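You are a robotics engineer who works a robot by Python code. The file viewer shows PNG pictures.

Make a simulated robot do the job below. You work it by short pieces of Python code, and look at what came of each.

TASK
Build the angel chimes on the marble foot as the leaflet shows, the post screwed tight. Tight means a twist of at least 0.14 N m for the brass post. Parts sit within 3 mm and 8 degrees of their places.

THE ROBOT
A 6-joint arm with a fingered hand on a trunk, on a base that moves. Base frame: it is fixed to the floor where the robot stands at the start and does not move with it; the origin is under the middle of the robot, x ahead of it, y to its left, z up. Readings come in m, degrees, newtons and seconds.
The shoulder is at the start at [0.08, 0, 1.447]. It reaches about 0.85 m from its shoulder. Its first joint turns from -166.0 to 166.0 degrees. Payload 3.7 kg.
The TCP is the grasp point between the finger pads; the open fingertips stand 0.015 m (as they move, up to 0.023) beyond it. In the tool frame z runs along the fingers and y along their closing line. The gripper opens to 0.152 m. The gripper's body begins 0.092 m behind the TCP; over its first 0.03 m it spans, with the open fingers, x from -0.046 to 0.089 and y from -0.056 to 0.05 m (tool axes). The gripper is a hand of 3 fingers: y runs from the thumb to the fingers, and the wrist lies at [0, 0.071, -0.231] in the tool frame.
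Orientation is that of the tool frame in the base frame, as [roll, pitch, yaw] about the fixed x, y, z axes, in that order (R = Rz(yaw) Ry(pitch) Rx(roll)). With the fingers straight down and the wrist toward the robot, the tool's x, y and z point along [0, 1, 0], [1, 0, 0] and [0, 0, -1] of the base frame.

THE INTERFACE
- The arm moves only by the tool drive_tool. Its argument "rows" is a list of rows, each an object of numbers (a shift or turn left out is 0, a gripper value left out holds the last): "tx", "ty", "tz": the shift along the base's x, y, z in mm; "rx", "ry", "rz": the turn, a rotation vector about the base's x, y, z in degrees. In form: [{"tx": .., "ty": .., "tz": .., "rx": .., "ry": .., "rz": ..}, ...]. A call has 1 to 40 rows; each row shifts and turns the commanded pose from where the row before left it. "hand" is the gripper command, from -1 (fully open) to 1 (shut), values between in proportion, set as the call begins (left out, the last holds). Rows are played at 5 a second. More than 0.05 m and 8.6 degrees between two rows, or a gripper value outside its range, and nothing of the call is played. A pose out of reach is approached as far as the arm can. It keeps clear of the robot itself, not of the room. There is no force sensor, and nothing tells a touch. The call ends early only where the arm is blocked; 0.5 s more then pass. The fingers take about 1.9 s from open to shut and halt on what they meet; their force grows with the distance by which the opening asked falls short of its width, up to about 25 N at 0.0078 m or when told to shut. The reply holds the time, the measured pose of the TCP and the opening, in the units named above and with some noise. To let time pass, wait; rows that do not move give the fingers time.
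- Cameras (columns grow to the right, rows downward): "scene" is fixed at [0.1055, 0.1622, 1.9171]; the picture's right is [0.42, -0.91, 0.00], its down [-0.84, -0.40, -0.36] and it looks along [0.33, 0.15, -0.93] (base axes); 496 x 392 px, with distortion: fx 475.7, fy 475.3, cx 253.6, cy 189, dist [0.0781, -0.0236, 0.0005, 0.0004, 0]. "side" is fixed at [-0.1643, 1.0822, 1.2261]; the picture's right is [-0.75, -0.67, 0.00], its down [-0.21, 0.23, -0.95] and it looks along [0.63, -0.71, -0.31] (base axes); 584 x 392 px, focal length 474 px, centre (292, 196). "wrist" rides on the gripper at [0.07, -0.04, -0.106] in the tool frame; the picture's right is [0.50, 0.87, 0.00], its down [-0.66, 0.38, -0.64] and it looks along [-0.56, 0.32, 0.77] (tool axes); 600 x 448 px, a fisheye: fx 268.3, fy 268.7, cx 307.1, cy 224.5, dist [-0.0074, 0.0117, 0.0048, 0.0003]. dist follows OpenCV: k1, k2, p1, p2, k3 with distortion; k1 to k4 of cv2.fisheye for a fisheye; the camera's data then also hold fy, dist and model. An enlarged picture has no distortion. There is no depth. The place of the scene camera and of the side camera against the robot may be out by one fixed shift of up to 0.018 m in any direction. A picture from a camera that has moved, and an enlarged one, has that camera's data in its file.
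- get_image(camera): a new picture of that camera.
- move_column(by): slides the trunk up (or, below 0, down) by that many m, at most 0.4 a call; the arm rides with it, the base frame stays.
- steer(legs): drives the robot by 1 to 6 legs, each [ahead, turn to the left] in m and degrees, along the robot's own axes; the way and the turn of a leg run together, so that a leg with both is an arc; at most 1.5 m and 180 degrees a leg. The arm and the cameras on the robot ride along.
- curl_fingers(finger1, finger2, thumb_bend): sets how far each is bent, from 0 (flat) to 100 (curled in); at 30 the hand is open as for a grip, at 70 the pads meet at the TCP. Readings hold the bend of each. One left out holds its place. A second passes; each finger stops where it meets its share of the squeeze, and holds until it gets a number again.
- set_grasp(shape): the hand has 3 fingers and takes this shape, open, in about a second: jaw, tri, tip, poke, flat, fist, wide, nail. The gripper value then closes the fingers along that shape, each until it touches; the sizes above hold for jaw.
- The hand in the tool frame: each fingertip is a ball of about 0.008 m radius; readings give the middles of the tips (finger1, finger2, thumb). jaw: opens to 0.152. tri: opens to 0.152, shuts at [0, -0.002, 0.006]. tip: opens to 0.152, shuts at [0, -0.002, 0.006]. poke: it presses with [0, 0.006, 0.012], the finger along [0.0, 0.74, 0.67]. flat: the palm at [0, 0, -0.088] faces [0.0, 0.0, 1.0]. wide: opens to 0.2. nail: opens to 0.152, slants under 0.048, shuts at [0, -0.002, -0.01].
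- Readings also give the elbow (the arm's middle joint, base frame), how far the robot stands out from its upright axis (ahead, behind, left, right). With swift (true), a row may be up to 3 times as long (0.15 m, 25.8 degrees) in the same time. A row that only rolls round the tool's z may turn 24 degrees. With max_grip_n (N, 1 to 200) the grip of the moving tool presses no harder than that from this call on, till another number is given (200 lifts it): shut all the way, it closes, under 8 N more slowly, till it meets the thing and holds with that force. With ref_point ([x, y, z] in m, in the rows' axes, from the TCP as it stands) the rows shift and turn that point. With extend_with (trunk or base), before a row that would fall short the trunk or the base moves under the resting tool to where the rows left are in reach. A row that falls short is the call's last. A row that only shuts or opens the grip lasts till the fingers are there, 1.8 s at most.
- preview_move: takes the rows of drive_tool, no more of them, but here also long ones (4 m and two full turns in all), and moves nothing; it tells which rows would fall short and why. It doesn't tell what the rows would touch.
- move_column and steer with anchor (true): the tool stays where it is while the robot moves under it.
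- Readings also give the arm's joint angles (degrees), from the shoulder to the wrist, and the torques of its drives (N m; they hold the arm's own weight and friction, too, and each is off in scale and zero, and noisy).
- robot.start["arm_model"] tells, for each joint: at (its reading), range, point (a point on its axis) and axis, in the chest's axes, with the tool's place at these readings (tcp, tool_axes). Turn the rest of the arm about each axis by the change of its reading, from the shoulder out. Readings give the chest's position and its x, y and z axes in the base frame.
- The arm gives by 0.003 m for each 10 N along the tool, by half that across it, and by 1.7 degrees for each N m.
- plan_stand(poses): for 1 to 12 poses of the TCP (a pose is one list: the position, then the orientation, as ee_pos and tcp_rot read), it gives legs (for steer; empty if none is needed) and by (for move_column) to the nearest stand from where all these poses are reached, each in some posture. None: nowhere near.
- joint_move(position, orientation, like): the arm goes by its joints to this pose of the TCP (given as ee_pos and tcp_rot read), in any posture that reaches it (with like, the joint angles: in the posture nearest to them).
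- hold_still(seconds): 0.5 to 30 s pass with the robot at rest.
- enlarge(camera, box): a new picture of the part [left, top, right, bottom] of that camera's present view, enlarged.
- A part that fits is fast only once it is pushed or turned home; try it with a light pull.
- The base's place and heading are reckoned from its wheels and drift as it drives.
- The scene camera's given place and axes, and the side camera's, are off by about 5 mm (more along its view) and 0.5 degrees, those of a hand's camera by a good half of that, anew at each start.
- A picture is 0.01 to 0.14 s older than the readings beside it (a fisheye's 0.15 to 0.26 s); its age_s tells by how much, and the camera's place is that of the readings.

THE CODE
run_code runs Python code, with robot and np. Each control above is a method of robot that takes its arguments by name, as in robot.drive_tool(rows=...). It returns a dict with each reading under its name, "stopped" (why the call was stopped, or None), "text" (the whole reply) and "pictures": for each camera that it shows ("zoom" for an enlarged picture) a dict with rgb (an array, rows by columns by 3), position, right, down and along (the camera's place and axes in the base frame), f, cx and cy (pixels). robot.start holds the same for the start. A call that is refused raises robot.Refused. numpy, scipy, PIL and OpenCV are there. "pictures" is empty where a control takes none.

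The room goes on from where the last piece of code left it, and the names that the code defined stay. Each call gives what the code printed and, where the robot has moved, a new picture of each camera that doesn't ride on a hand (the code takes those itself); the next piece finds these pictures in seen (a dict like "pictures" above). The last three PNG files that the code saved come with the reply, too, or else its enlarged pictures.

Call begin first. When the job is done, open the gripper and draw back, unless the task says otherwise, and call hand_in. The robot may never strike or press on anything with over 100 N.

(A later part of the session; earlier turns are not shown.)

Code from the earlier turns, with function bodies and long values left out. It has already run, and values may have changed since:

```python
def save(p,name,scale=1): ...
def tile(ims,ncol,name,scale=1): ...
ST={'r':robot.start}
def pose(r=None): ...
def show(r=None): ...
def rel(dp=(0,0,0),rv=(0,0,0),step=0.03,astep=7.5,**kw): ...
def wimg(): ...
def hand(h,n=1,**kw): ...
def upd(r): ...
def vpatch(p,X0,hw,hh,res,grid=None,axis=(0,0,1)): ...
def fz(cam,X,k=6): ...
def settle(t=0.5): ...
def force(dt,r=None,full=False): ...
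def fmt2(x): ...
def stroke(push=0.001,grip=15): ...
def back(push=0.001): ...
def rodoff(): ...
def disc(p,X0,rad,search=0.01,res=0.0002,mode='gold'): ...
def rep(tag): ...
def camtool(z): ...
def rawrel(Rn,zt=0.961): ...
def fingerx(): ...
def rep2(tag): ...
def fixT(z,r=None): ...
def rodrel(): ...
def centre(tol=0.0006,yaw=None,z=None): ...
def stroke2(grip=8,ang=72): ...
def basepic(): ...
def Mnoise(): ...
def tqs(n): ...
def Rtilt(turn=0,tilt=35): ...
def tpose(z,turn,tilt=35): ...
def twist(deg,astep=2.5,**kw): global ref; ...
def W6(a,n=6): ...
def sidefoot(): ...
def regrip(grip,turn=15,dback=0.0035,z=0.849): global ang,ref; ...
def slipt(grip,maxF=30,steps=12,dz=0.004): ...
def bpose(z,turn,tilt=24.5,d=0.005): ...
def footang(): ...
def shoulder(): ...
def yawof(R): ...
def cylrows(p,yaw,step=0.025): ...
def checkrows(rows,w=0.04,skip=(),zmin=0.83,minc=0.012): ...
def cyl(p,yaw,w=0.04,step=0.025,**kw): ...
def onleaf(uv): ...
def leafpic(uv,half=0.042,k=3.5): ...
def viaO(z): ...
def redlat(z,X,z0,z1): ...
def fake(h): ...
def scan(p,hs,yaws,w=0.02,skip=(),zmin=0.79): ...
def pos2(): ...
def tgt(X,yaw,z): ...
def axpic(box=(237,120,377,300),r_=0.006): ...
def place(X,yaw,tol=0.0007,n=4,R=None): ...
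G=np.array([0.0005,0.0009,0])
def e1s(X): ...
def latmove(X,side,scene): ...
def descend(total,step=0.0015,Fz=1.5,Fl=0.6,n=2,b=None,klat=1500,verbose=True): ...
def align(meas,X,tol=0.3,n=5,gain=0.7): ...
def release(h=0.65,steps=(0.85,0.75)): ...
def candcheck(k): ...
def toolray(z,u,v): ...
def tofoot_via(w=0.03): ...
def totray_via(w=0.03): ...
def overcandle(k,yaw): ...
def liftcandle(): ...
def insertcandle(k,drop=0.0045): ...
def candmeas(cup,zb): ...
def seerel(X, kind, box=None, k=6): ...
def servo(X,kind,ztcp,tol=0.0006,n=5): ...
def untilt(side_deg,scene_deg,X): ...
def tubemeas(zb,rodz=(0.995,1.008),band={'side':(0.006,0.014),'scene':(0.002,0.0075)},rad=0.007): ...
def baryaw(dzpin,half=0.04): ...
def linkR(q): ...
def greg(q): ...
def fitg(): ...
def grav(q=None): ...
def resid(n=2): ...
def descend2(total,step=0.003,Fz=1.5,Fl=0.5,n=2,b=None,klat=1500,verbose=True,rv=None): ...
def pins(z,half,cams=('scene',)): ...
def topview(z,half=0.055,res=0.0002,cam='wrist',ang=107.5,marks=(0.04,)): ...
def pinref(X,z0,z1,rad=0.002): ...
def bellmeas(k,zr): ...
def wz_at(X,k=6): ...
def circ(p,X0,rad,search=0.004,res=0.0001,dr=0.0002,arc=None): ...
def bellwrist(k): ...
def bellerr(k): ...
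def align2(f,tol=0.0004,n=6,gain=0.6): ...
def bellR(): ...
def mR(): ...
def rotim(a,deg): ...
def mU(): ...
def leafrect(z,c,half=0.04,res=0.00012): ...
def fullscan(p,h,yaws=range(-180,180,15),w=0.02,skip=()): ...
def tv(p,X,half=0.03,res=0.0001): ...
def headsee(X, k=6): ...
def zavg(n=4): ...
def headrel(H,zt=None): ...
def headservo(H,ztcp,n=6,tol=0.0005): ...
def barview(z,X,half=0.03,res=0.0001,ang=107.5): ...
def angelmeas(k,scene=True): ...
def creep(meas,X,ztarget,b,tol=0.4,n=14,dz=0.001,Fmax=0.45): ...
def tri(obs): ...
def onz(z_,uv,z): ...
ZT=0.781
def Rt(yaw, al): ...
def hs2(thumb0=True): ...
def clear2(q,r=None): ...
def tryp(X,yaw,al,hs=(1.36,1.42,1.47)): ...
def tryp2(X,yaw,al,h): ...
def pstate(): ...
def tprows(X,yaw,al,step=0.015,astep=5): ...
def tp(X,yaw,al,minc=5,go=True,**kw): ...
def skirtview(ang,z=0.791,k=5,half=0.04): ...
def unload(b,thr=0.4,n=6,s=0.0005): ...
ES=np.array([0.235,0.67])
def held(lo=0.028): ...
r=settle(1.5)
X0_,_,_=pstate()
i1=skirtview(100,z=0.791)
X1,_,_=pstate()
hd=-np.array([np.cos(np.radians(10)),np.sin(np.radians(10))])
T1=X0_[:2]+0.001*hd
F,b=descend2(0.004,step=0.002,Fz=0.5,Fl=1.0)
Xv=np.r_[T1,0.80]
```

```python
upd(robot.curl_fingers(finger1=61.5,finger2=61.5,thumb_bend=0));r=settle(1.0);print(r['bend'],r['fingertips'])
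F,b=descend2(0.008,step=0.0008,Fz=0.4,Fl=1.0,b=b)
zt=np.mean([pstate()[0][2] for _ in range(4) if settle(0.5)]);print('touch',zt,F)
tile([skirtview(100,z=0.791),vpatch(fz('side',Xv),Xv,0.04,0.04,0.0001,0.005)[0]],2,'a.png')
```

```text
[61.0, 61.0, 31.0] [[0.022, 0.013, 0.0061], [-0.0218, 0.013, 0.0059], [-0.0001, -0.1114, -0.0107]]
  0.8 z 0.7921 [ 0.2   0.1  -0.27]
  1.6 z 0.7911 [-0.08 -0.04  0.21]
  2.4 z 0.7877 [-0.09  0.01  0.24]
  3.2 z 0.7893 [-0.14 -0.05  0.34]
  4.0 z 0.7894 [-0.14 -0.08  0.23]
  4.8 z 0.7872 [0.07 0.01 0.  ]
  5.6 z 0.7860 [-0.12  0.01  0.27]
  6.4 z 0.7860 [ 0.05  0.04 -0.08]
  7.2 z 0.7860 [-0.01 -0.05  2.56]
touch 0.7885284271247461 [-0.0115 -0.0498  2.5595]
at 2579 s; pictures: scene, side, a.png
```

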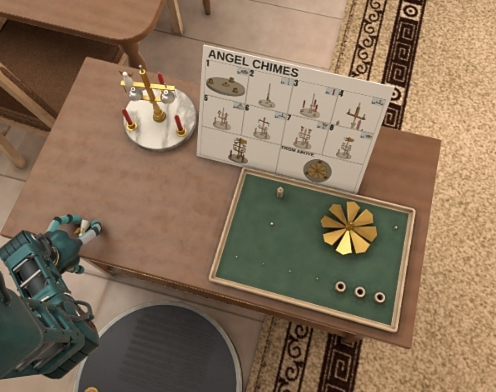

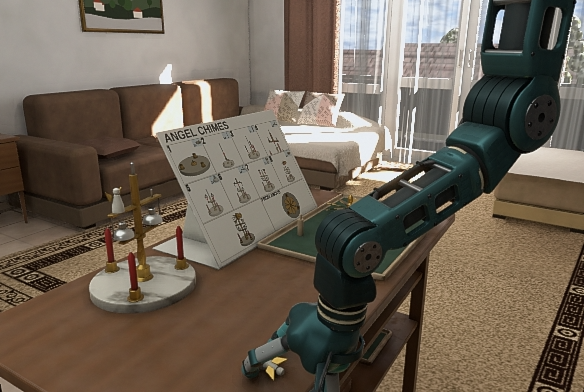

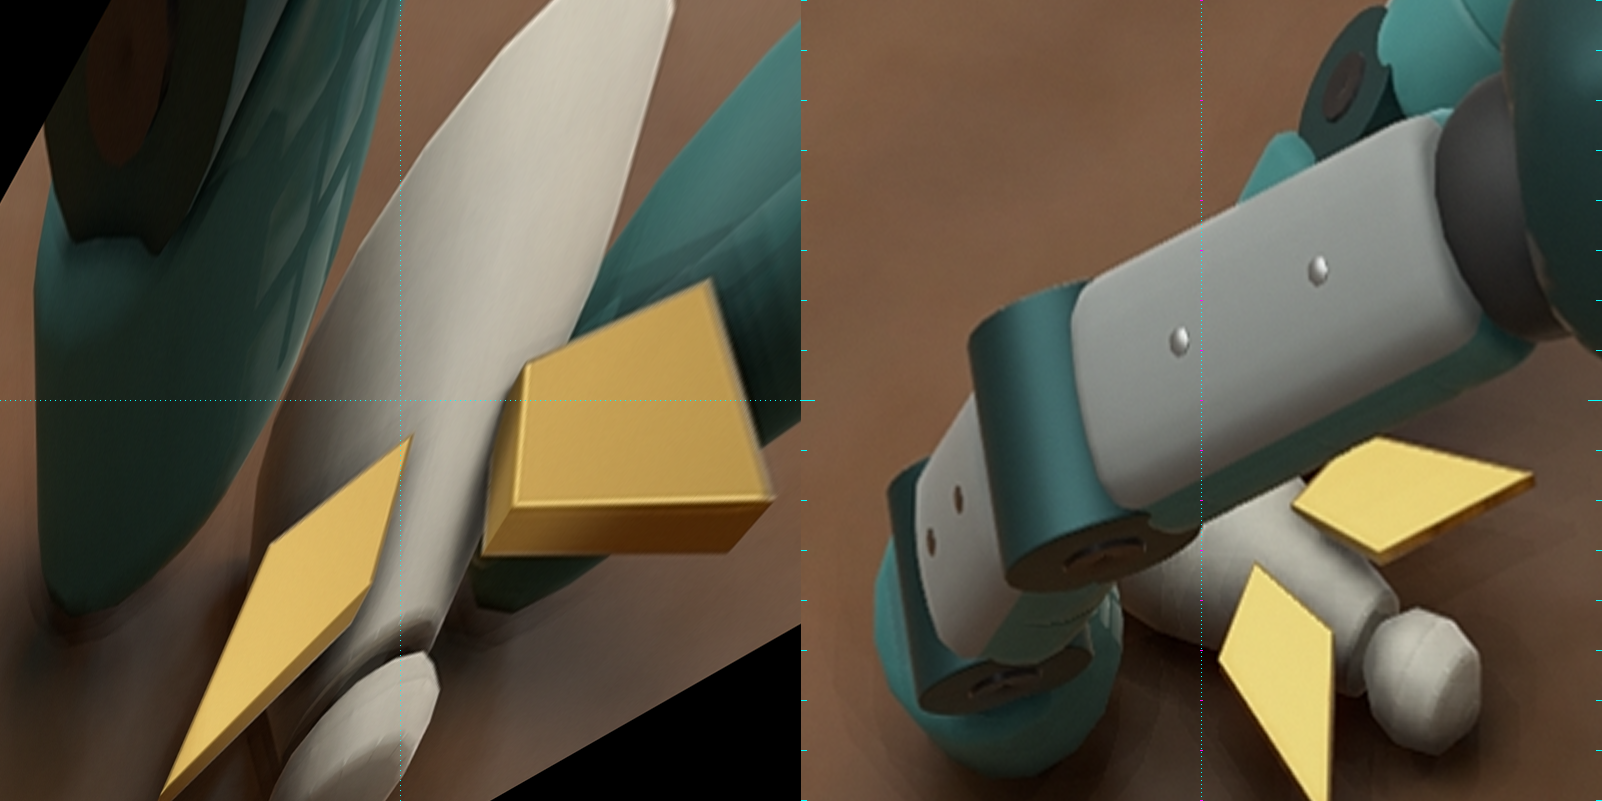

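```python
def pz(n=3): return np.mean([pstate()[0][2] for _ in range(n) if settle(0.5)])
rel([0,0,0.0024]);settle()
for i in range(4):
    z=pz();print(z)
    if abs(z-0.7914)<0.0006:break
    rel([0,0,(0.7914-z)*0.6])
print(force(resid(2)-b))
upd(robot.curl_fingers(finger1=72,finger2=72,thumb_bend=0));r=settle(1.5);print(r['bend'],r['fingertips'],force(resid(2)-b))
i1=vpatch(fz('side',Xv),Xv,0.04,0.04,0.0001,0.005)[0]
rel([0,0,0.008],step=0.002);r=settle(0.5);held();print(r['fingertips'])
tile([i1,vpatch(fz('side',Xv),Xv,0.04,0.04,0.0001,0.005)[0]],2,'a.png');save(wz_at(pstate()[0],3),'w.png')
```

```text
0.7903086766804396
0.7903086766804396
0.7912086766804395
[-0.11   -0.0348  0.171 ]
[64.0, 64.0, 31.0] [[0.016, 0.009, 0.0072], [-0.017, 0.0096, 0.0076], [0.0, -0.1111, -0.0095]] [0.422  0.353  0.9004]
   pinch gap 32.8 [0.234  0.6728 0.7982]
[[0.016, 0.009, 0.0072], [-0.0168, 0.0093, 0.0065], [0.0, -0.1111, -0.0095]]
at 2592 s; pictures: scene, side, a.png, w.png
```

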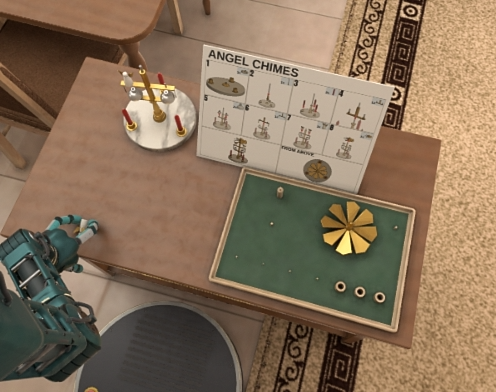

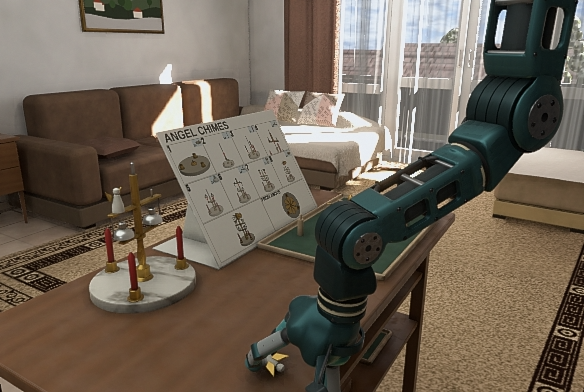

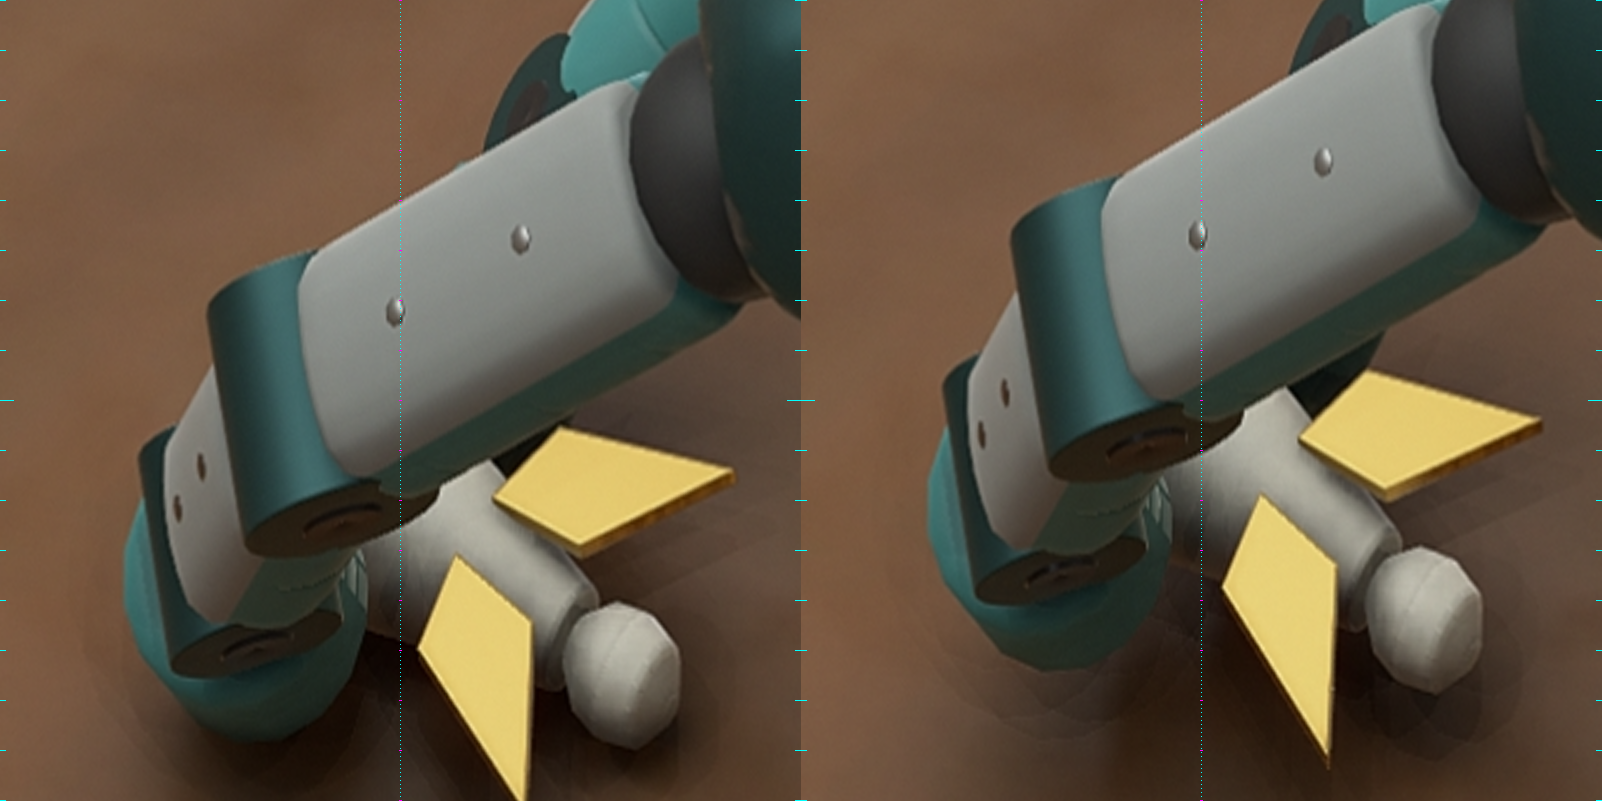

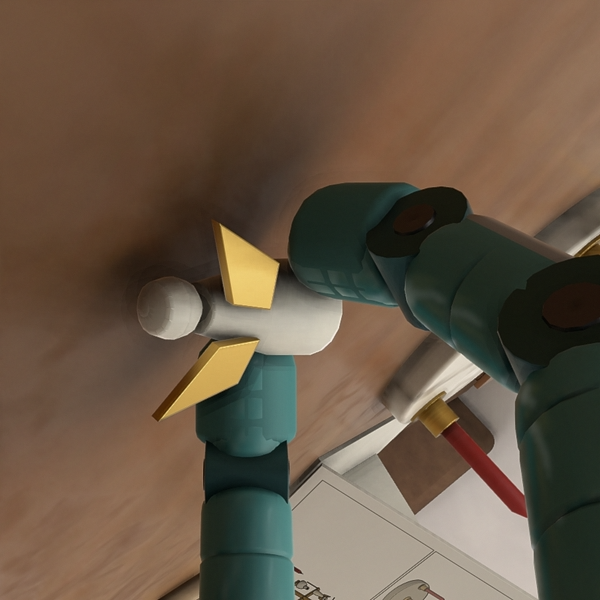

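```python
X2=pstate()[0]
print(tp([X2[0]-0.003,X2[1],0.803],100,-25,astep=3));held()
print(tp([X2[0],X2[1],0.803],100,-3,astep=3));held()
print(tp([0.325,0.585,0.803],105,-3,step=0.008));held()
for X in([0.33,0.49,0.792],[0.35,0.49,0.792]):
    for y in(225,235,245):
        for h in(1.44,1.4777):print(X[:2],y,h,tryp2(X,y,52,h))
Xv=pstate()[0]+[0,0,0.01]
tile([vpatch(fz('side',Xv),Xv,0.04,0.04,0.0001,0.005)[0],wz_at(pstate()[0],3)],2,'a.png')
```

```text
((np.float64(23.5), 'table', np.float64(4.9)), array([-44.,   0.,   0.,  77.,  10., -88.,  42.]))
   pinch gap 32.8 [0.2309 0.6721 0.8058]
((np.float64(32.5), 'table', np.float64(7.1)), array([ -34.,   15.,    0.,   57.,   20., -103.,   32.]))
   pinch gap 32.8 [0.234  0.6732 0.8013]
((np.float64(26.4), 'table', np.float64(8.6)), array([ -15.,   22.,    0.,   46.,    6., -104.,    9.]))
   pinch gap 32.8 [0.326  0.5825 0.8035]
[0.33, 0.49] 225 1.44 []
[0.33, 0.49] 225 1.4777 []
[0.33, 0.49] 235 1.44 [([-45, 5, 0, 39, -92, -91, -44], (np.float64(3.2), 'table'))]
[0.33, 0.49] 235 1.4777 []
[0.33, 0.49] 245 1.44 [([-44, -3, 0, 49, -100, -83, -45], (np.float64(3.2), 'table'))]
[0.33, 0.49] 245 1.4777 []
[0.35, 0.49] 225 1.44 []
[0.35, 0.49] 225 1.4777 []
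[0.35, 0.49] 235 1.44 [([-41, 8, 0, 34, -95, -88, -42], (np.float64(3.2), 'table'))]
[0.35, 0.49] 235 1.4777 []
[0.35, 0.49] 245 1.44 [([-39, 0, 0, 46, -103, -80, -44], (np.float64(3.2), 'table'))]
[0.35, 0.49] 245 1.4777 []
at 2602 s; pictures: scene, side, a.png
```

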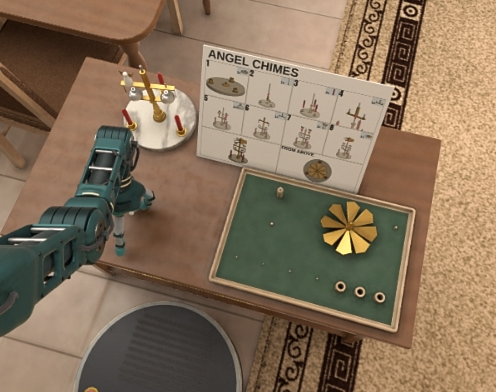

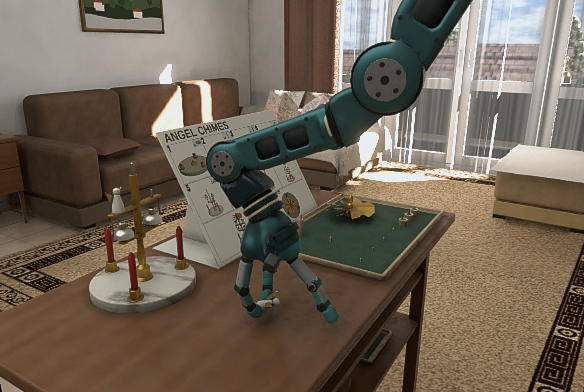

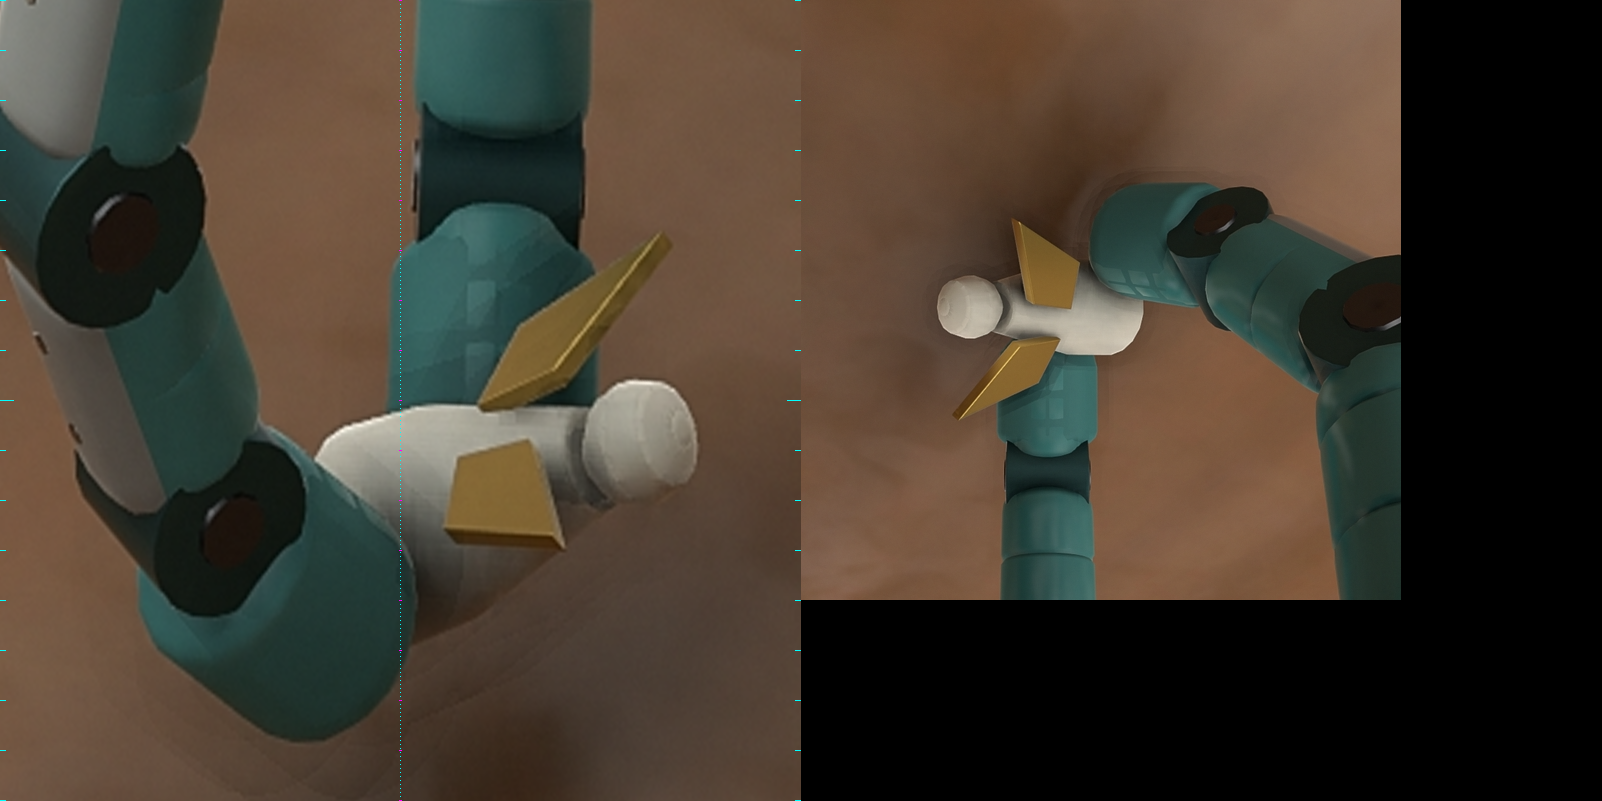

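```python
SU=np.array([0.35,0.49])
print(tp([0.335,0.53,0.806],140,-3,step=0.008,astep=4));held()
print(tp(np.r_[SU,0.812],195,10,step=0.008,astep=4));held()
upd(robot.move_column(by=-0.045,anchor=True));settle();held()
upd(robot.move_column(by=-0.045,anchor=True));settle();held()
print(tp(np.r_[SU,0.808],228,25,astep=3));held()
print(tp(np.r_[SU,0.804],228,51,astep=3));held();show()
Xv=pstate()[0]+[0,0,0.01]
tile([vpatch(fz('side',Xv),Xv,0.04,0.04,0.00015,0.005)[0],vpatch(wz_at(Xv,3),Xv,0.04,0.04,0.00015,0.005)[0],tv(fz('scene',Xv),pstate()[0],0.04,0.00015)],3,'a.png')
```

```text
((np.float64(27.9), 'table', np.float64(9.5)), array([ -11.,   17.,    0.,   55.,  -18., -104.,  -29.]))
   pinch gap 32.8 [0.3338 0.5334 0.8069]
((np.float64(33.1), 'table', np.float64(12.7)), array([-17.,  12.,   0.,  60., -49., -86., -69.]))
   pinch gap 32.8 [0.3497 0.4883 0.8101]
   pinch gap 32.8 [0.3499 0.4884 0.81  ]
   pinch gap 32.8 [0.3498 0.4886 0.8102]
((np.float64(30.2), 'table', np.float64(12.2)), array([-26.,  -5.,   0.,  92., -65., -77., -92.]))
   pinch gap 32.8 [0.3497 0.4903 0.8085]
((np.float64(14.8), 'table', np.float64(7.5)), array([-41.,   1.,   0.,  64., -90., -93., -65.]))
   pinch gap 32.8 [0.3493 0.4878 0.805 ]
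t 2618.9 p [0.3506, 0.4868, 0.8165] rot [-129.0, -0.3, -131.8] w 0.1076 q [-40.8, 0.3, 0.0, 64.8, -90.2, -92.2, -65.4] chest [-0.0612, 0.4243, 1.3886] base [-0.064, 0.4247, 9.0]
at 2619 s; pictures: scene, side, a.png
```

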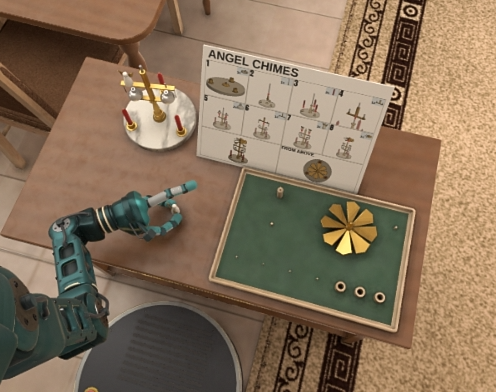

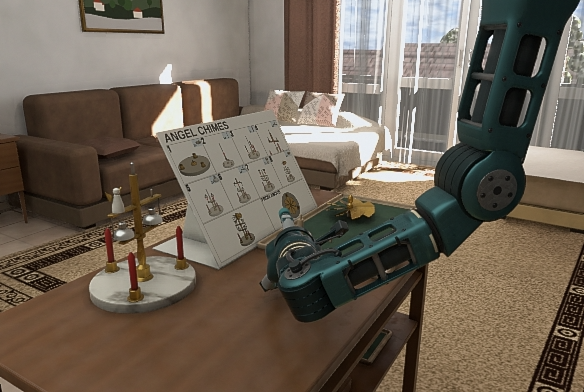

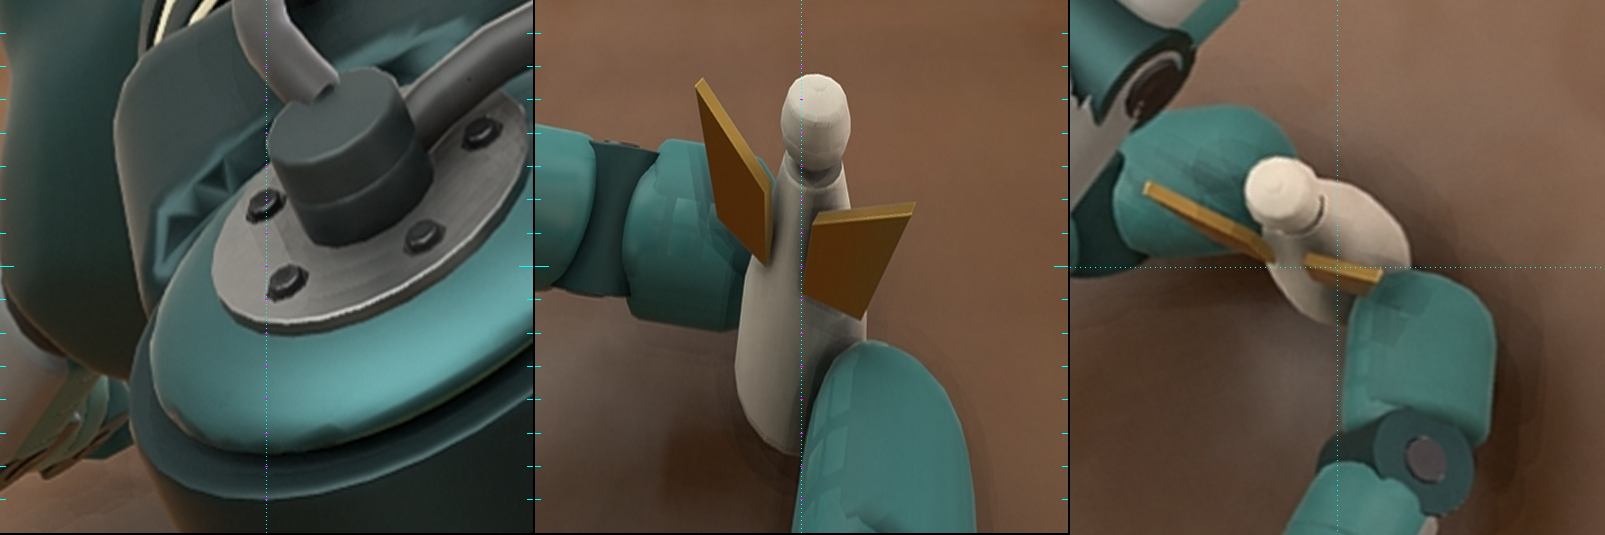

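```python
print(tp(np.r_[SU,0.797],228,52.5,astep=3,step=0.004,minc=2));held()
F,b=descend2(0.010,step=0.001,Fz=0.4,Fl=1.0);zt=pz(3);print(zt);held()
Xv=pstate()[0]+[0,0,0.01]
tile([vpatch(wz_at(Xv,3),Xv,0.04,0.04,0.00012,0.005)[0],tv(fz('scene',Xv),pstate()[0],0.04,0.00012)],2,'a.png')
```

```text
((np.float64(6.7), 'table', np.float64(-0.1)), array([-42.,   2.,   0.,  59., -91., -94., -61.]))
   pinch gap 32.8 [0.3512 0.4915 0.7959]
  1.0 z 0.8063 [ 0.06  0.02 -0.04]
  2.0 z 0.8057 [ 0.16 -0.   -0.04]
  3.0 z 0.8049 [ 0.12 -0.12 -0.07]
  4.0 z 0.8037 [ 0.02  0.05 -0.01]
  5.0 z 0.8020 [-0.04  0.1   0.01]
  6.0 z 0.8020 [ 0.09 -0.03  0.03]
  7.0 z 0.8022 [0.03 0.03 0.08]
  8.0 z 0.8007 [ 0.1  -0.88  3.34]
0.7891093524434449
   pinch gap 32.0 [0.3519 0.4905 0.7891]
at 2640 s; pictures: scene, side, a.png
```

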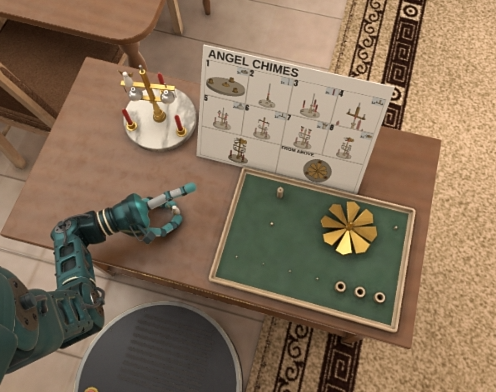

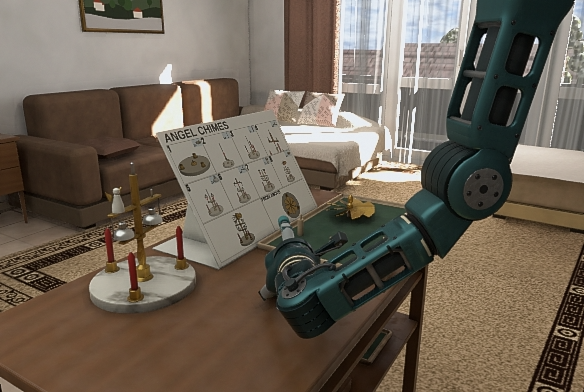

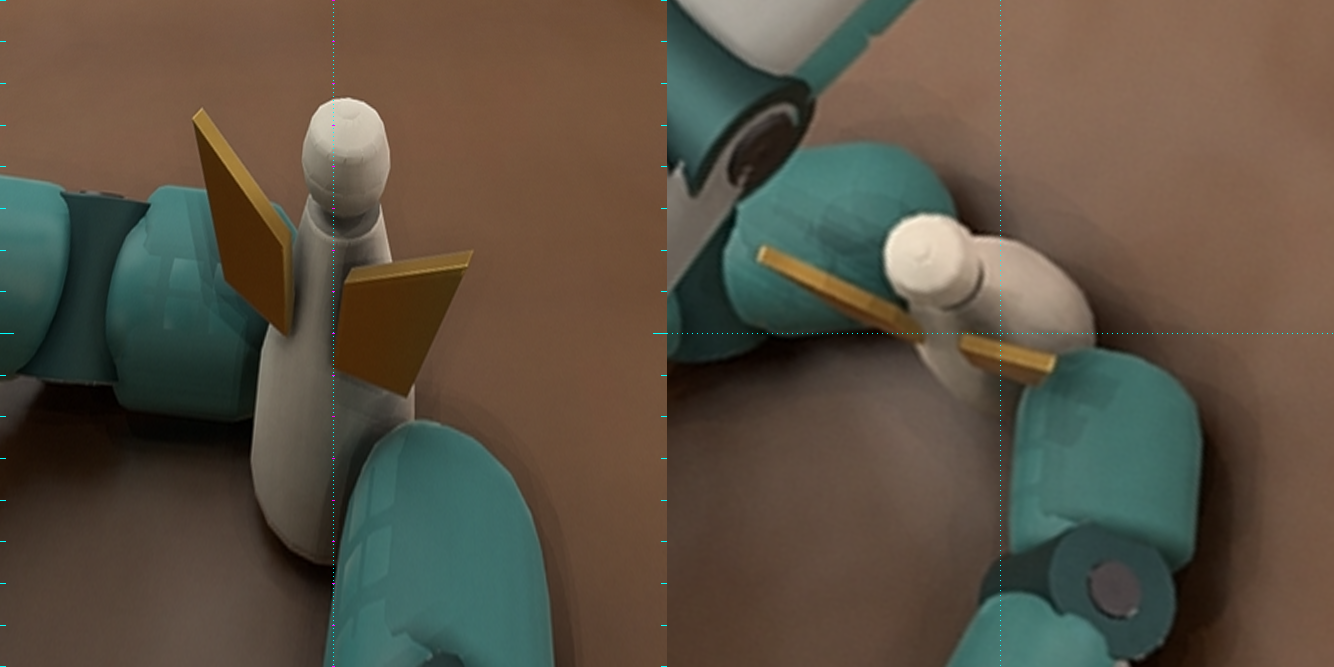

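```python
rel([0,0,0.0015]);settle();print(pz(2),force(resid(2)-b))
upd(robot.curl_fingers(finger1=62,finger2=62,thumb_bend=0));r=settle(1.0);print(r['fingertips'],force(resid(2)-b))
i1=tv(fz('scene',Xv),np.r_[Xv[:2],0.79],0.04,0.00012)
rel([0,0,0.0035],step=0.002);settle()
upd(robot.curl_fingers(finger1=58,finger2=58,thumb_bend=0));r=settle(1.0);print(r['fingertips'],force(resid(2)-b),pz(2))
tile([i1,tv(fz('scene',Xv),np.r_[Xv[:2],0.79],0.04,0.00012),vpatch(wz_at(Xv,3),Xv,0.04,0.04,0.00013,0.005)[0]],3,'a.png',0.9)
```

```text
0.7894116693568122 [-0.2255  0.1668  1.0088]
[[0.0189, 0.0105, 0.0072], [-0.0194, 0.0105, 0.0075], [0.0001, -0.1172, -0.0147]] [ 1.1798 -0.254   3.2519]
[[0.0276, 0.0155, 0.0063], [-0.0281, 0.0154, 0.006], [-0.0004, -0.1116, -0.0118]] [ 0.8742 -0.4558  3.6802] 0.7937140568424546
at 2653 s; pictures: scene, side, a.png
```

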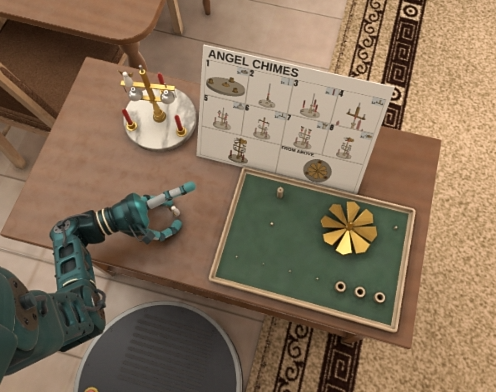

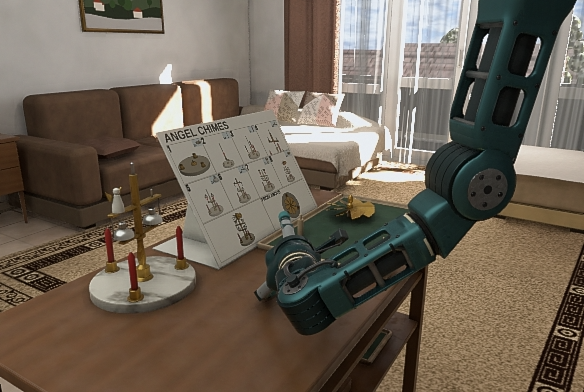

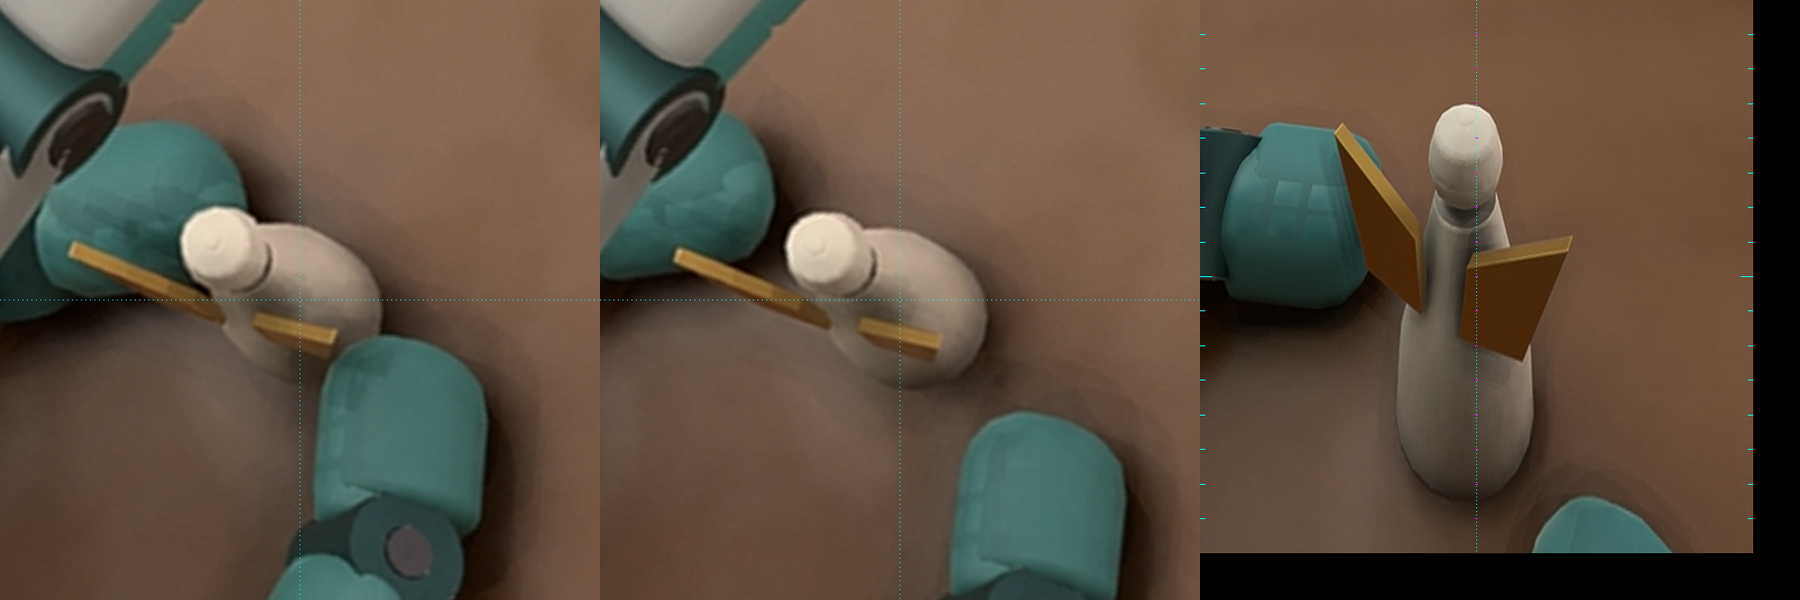

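```python
rel([0,0,0.005],step=0.003);settle();print(force(resid(2)-b))
upd(robot.curl_fingers(finger1=55,finger2=55,thumb_bend=0));settle(0.8)
X2=pstate()[0];bk=np.array([np.cos(np.radians(138)),np.sin(np.radians(138)),0])
print(tp(X2+0.02*bk+[0,0,0.008],228,52,step=0.005,minc=2))
print(tp(X2+0.045*bk+[0,0,0.04],228,48,step=0.008))
print(tp([0.335,0.50,0.87],215,0))
hand(0.52,12,max_grip_n=20);r=settle(1.0);print(r['fingertips']);show()
H4=np.array([0.352,0.49,0.8187]);X=np.r_[H4[:2],0.821];Xs=np.r_[H4[:2],0.80]
tile([tv(fz('scene',X),X),vpatch(fz('side',Xs),Xs,0.03,0.03,0.0001,0.005)[0],tv(wz_at(X,5),X)],3,'a.png')
```

```text
[ 0.2606 -0.1869 -0.0215]
((np.float64(9.3), 'table', np.float64(2.5)), array([-46.,   1.,   0.,  64., -89., -97., -65.]))
((np.float64(22.4), 'table', np.float64(15.2)), array([ -50.,   -3.,    0.,   79.,  -85., -100.,  -76.]))
((np.float64(53.9), 'table', np.float64(43.4)), array([ -12.,    2.,    0.,  109.,  -39.,  -97., -113.]))
[[0.0222, 0.0132, 0.0063], [-0.0223, 0.0128, 0.0062], [0.0006, -0.0271, 0.0065]]
t 2669.0 p [0.3423, 0.4915, 0.8776] rot [-179.9, 0.5, -145.0] w 0.035 q [-12.1, 1.8, 0.0, 108.8, -38.9, -96.9, -113.2] chest [-0.0606, 0.426, 1.3881] base [-0.064, 0.4247, 9.0]
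at 2669 s; pictures: scene, side, a.png
```

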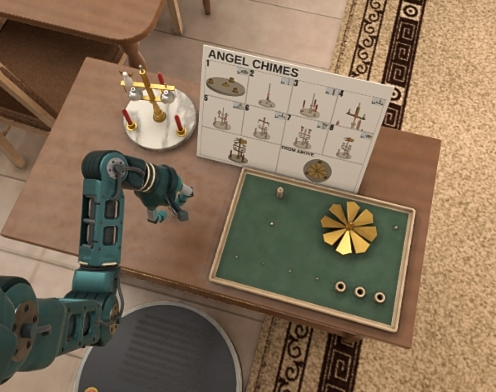

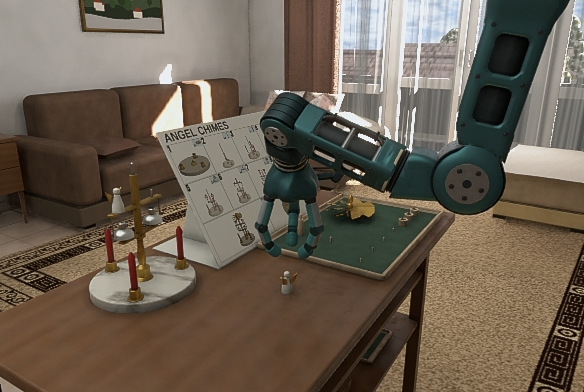

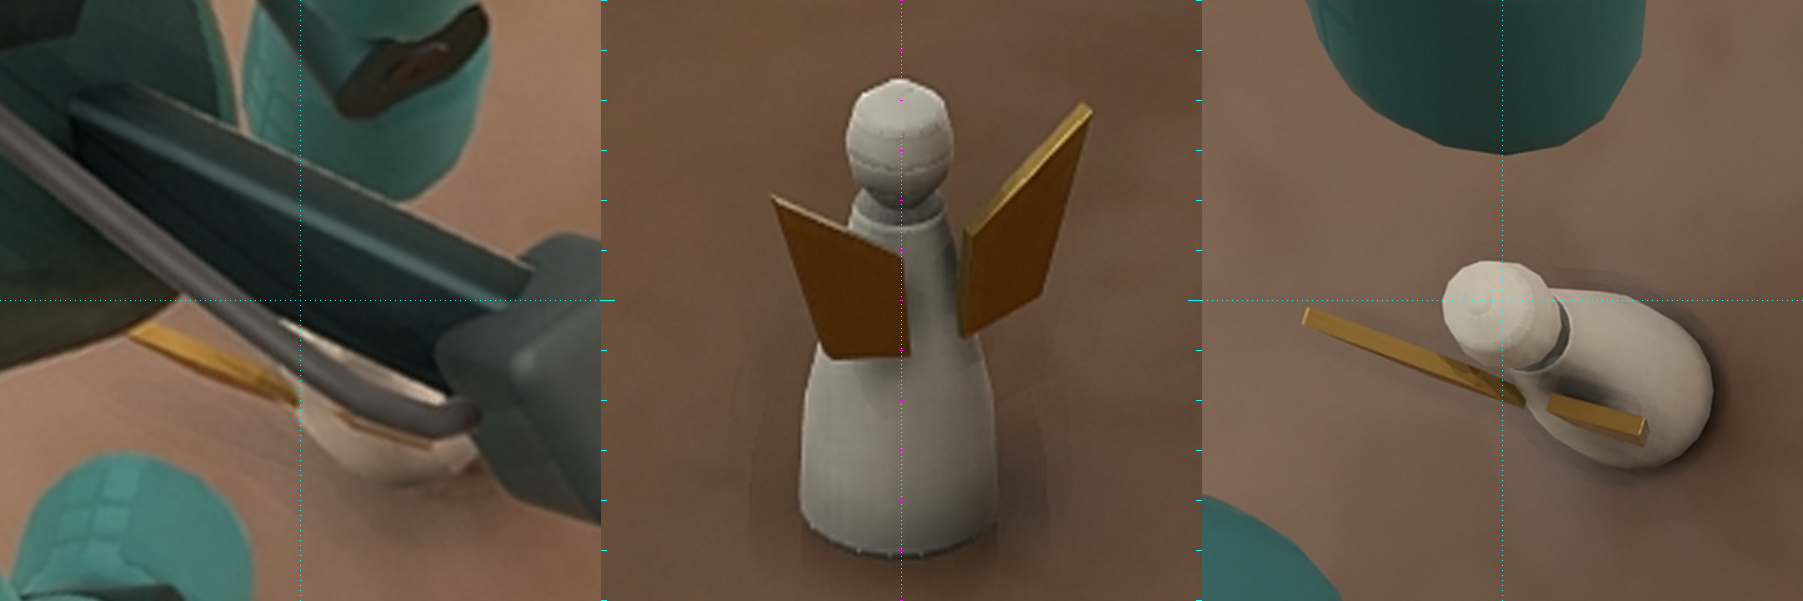

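```python
H4=np.array([0.351,0.4913,0.8187])
upd(robot.move_column(by=1.479-ST['r']['chest position'][2],anchor=True));settle()
print(tp([0.375,0.49,0.85],170,-5))
print(tp([0.38,0.49,0.846],100,-10))
print(tp([0.375,0.49,0.846],30,-8))
print(cyl(tgt(H4,-13,0.85),-13,w=0.035,zmin=0.81));show()
Xd,ry,im=headsee(H4);print(Xd);X=np.r_[H4[:2],0.821]
tile([im,tv(wz_at(X,5),X)],2,'a.png')
```

```text
((np.float64(55.4), 'rim', np.float64(55.7)), array([ -5.,  15.,   0.,  68., -32., -98., -66.]))
((np.float64(51.2), 'table', np.float64(50.1)), array([   1.,   17.,    0.,   65.,   -1., -111.,   -2.]))
((np.float64(52.9), 'table', np.float64(51.0)), array([  5.,  14.,   0.,  68.,  29., -97.,  64.]))
(np.float64(0.01695224519181182), 'z')
t 2685.8 p [0.3531, 0.4927, 0.8509] rot [-179.8, -0.5, -13.2] w 0.035 q [11.8, 4.1, 0.0, 80.1, 40.3, -78.4, 94.1] chest [-0.0616, 0.4265, 1.4798] base [-0.064, 0.4247, 9.0]
[0.3528 0.4896 0.8187]
at 2686 s; pictures: scene, side, a.png
```

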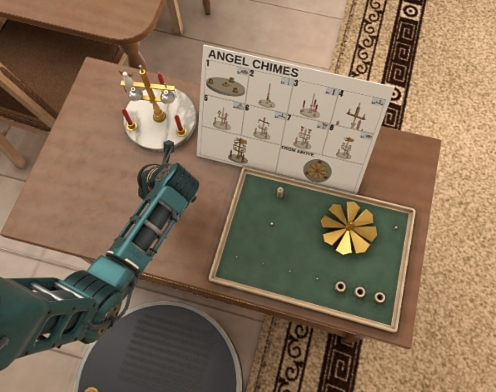

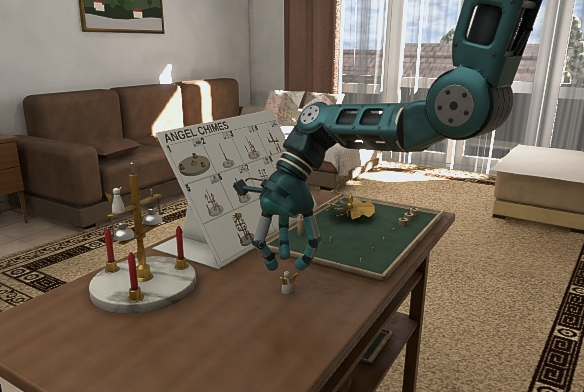

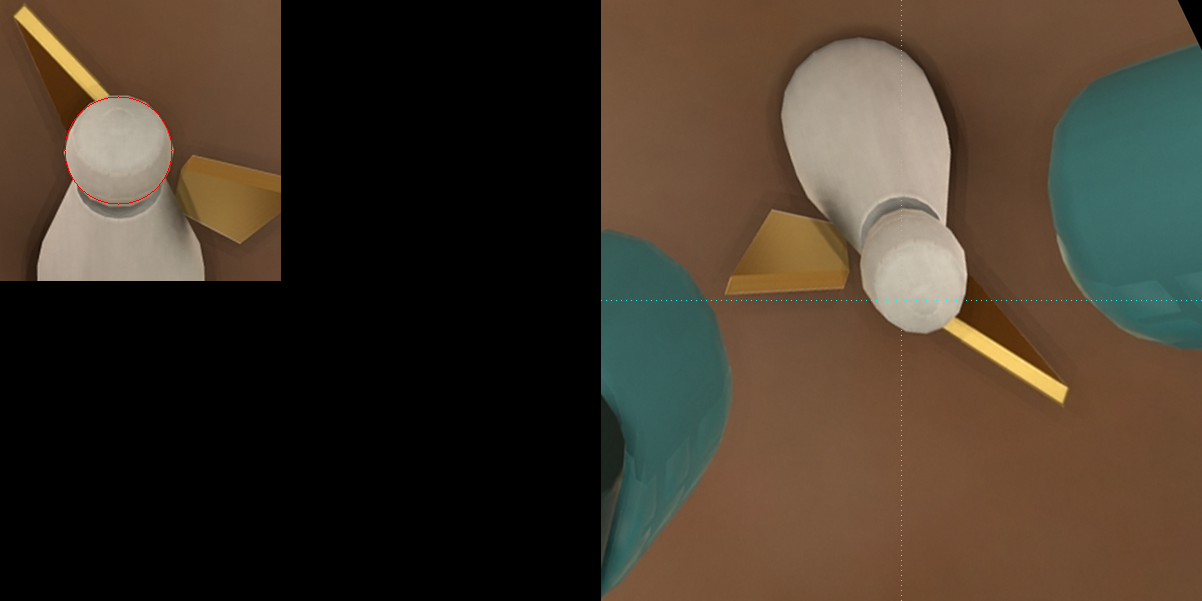

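```python
hand(0.34,5,max_grip_n=6);r=settle();print(r['fingertips'])
H4[:2]=Xd[:2]
e,im=headrel(H4);print(e)
p,R=pose();rel([e[0]*0.7,e[1]*0.7,0.835-p[2]],step=0.005);settle(0.6)
e,im=headrel(H4);print(e);b=resid(3)
p,R=pose();rel([e[0]*0.7,e[1]*0.7,0.803-p[2]],step=0.005);settle(0.6);print(force(resid(2)-b))
def baserel(H,zb):
    p,R=pose();K,rk,ik=circ(wz_at(np.r_[H[:2],zb],5),np.r_[H[:2],zb],0.0098,search=0.004,dr=0.0001,arc=(-70,70));return (K-(p+R@G))[:2],ik
e,im=headrel(H4);e2,ik=baserel(H4,ZT+0.0005);print(e,e2);show()
Xs=np.r_[H4[:2],0.80]
tile([im,ik,vpatch(fz('side',Xs),Xs,0.05,0.04,0.00014,0.005)[0]],3,'a.png')
```

```text
[[0.0296, 0.0166, 0.0064], [-0.0295, 0.0163, 0.0072], [0.0003, -0.0332, 0.0061]]
[-0.0006 -0.0021]
[ 0.0007 -0.0003]
[ 0.0217 -0.0008  0.2079]
[-0.0005  0.0003] [-0.0011  0.0001]
t 2694.5 p [0.3531, 0.4903, 0.8005] rot [-179.8, -0.4, -13.2] w 0.0495 q [12.2, 7.4, 0.0, 64.4, 42.7, -69.4, 85.3] chest [-0.0615, 0.4265, 1.4798] base [-0.064, 0.4247, 9.0]
at 2695 s; pictures: scene, side
```

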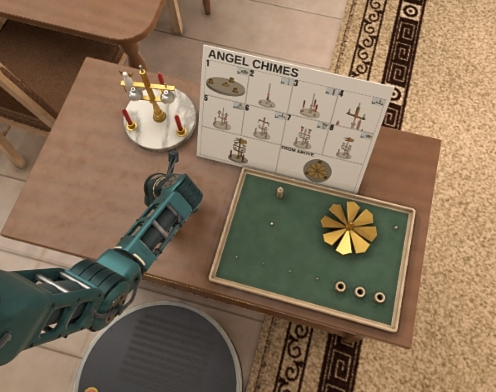

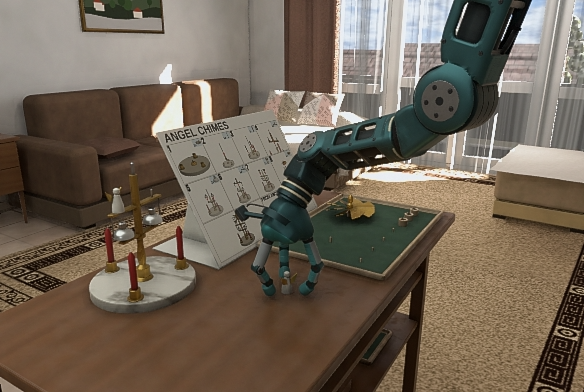

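```python
hand(0.55,5);settle()
rel([-0.0005,0.0001,0]);settle()
F,b=descend2(0.008,step=0.001,Fz=0.4,Fl=1.0);unload(b,thr=0.3)
zt=zavg(3)[2];e,im=headrel(H4,zt);e2,ik=baserel(H4,ZT+0.0005);print(zt,e,e2)
i0=vpatch(fz('side',Xs),Xs,0.035,0.04,0.00014,0.005)[0]
assert np.linalg.norm(e)<0.002
hand(1,12,max_grip_n=6);settle();show();print(force(resid(2)-b));zg=zavg(2)[2]
i1=vpatch(fz('side',Xs),Xs,0.035,0.04,0.00014,0.005)[0]
rel([0,0,0.010],step=0.003);settle(1.0);show()
i2=vpatch(fz('side',Xs),Xs,0.035,0.04,0.00014,0.005)[0]
tile([i0,i1,i2],3,'a.png')
p,R=pose();Xw=p+R@(G+[0,0,-(0.821-zg)]);save(barview(wz_at(Xw,3.5),Xw,ang=251.2),'t.png')
```

```text
1.0 z 0.7999 [-0.01 -0.02  0.04]
  2.0 z 0.7983 [ 0.   -0.03  0.02]
  3.0 z 0.7983 [-0.01  0.01  0.03]
  4.0 z 0.7964 [0.01 0.01 0.  ]
  5.0 z 0.7964 [ 0.15 -0.04  0.28]
  6.0 z 0.7962 [0.1  0.37 1.82]
  F [-0.18  0.12  2.37] z 0.7901
  F [-0.06  0.18  2.04] z 0.7900
  F [-0.12  0.1   2.38] z 0.7901
  F [0.15 0.14 0.45] z 0.7902
  F [ 0.04  0.02 -0.07] z 0.7908
0.7967999999999998 [0.0006 0.0001] [-0.0005 -0.0003]
t 2726.1 p [0.3511, 0.4915, 0.7963] rot [-179.8, -0.4, -13.2] w 0.0136 q [12.1, 7.7, 0.0, 63.0, 43.0, -68.5, 84.5] chest [-0.0615, 0.4265, 1.4798] base [-0.064, 0.4247, 9.0]
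[-0.0185 -0.0237 -0.0555]
t 2730.4 p [0.3505, 0.4915, 0.808] rot [-179.8, -0.4, -13.2] w 0.0137 q [12.3, 6.7, 0.0, 66.8, 42.3, -70.7, 86.4] chest [-0.0615, 0.4265, 1.4798] base [-0.064, 0.4247, 9.0]
at 2730 s; pictures: scene, side, a.png, t.png
```

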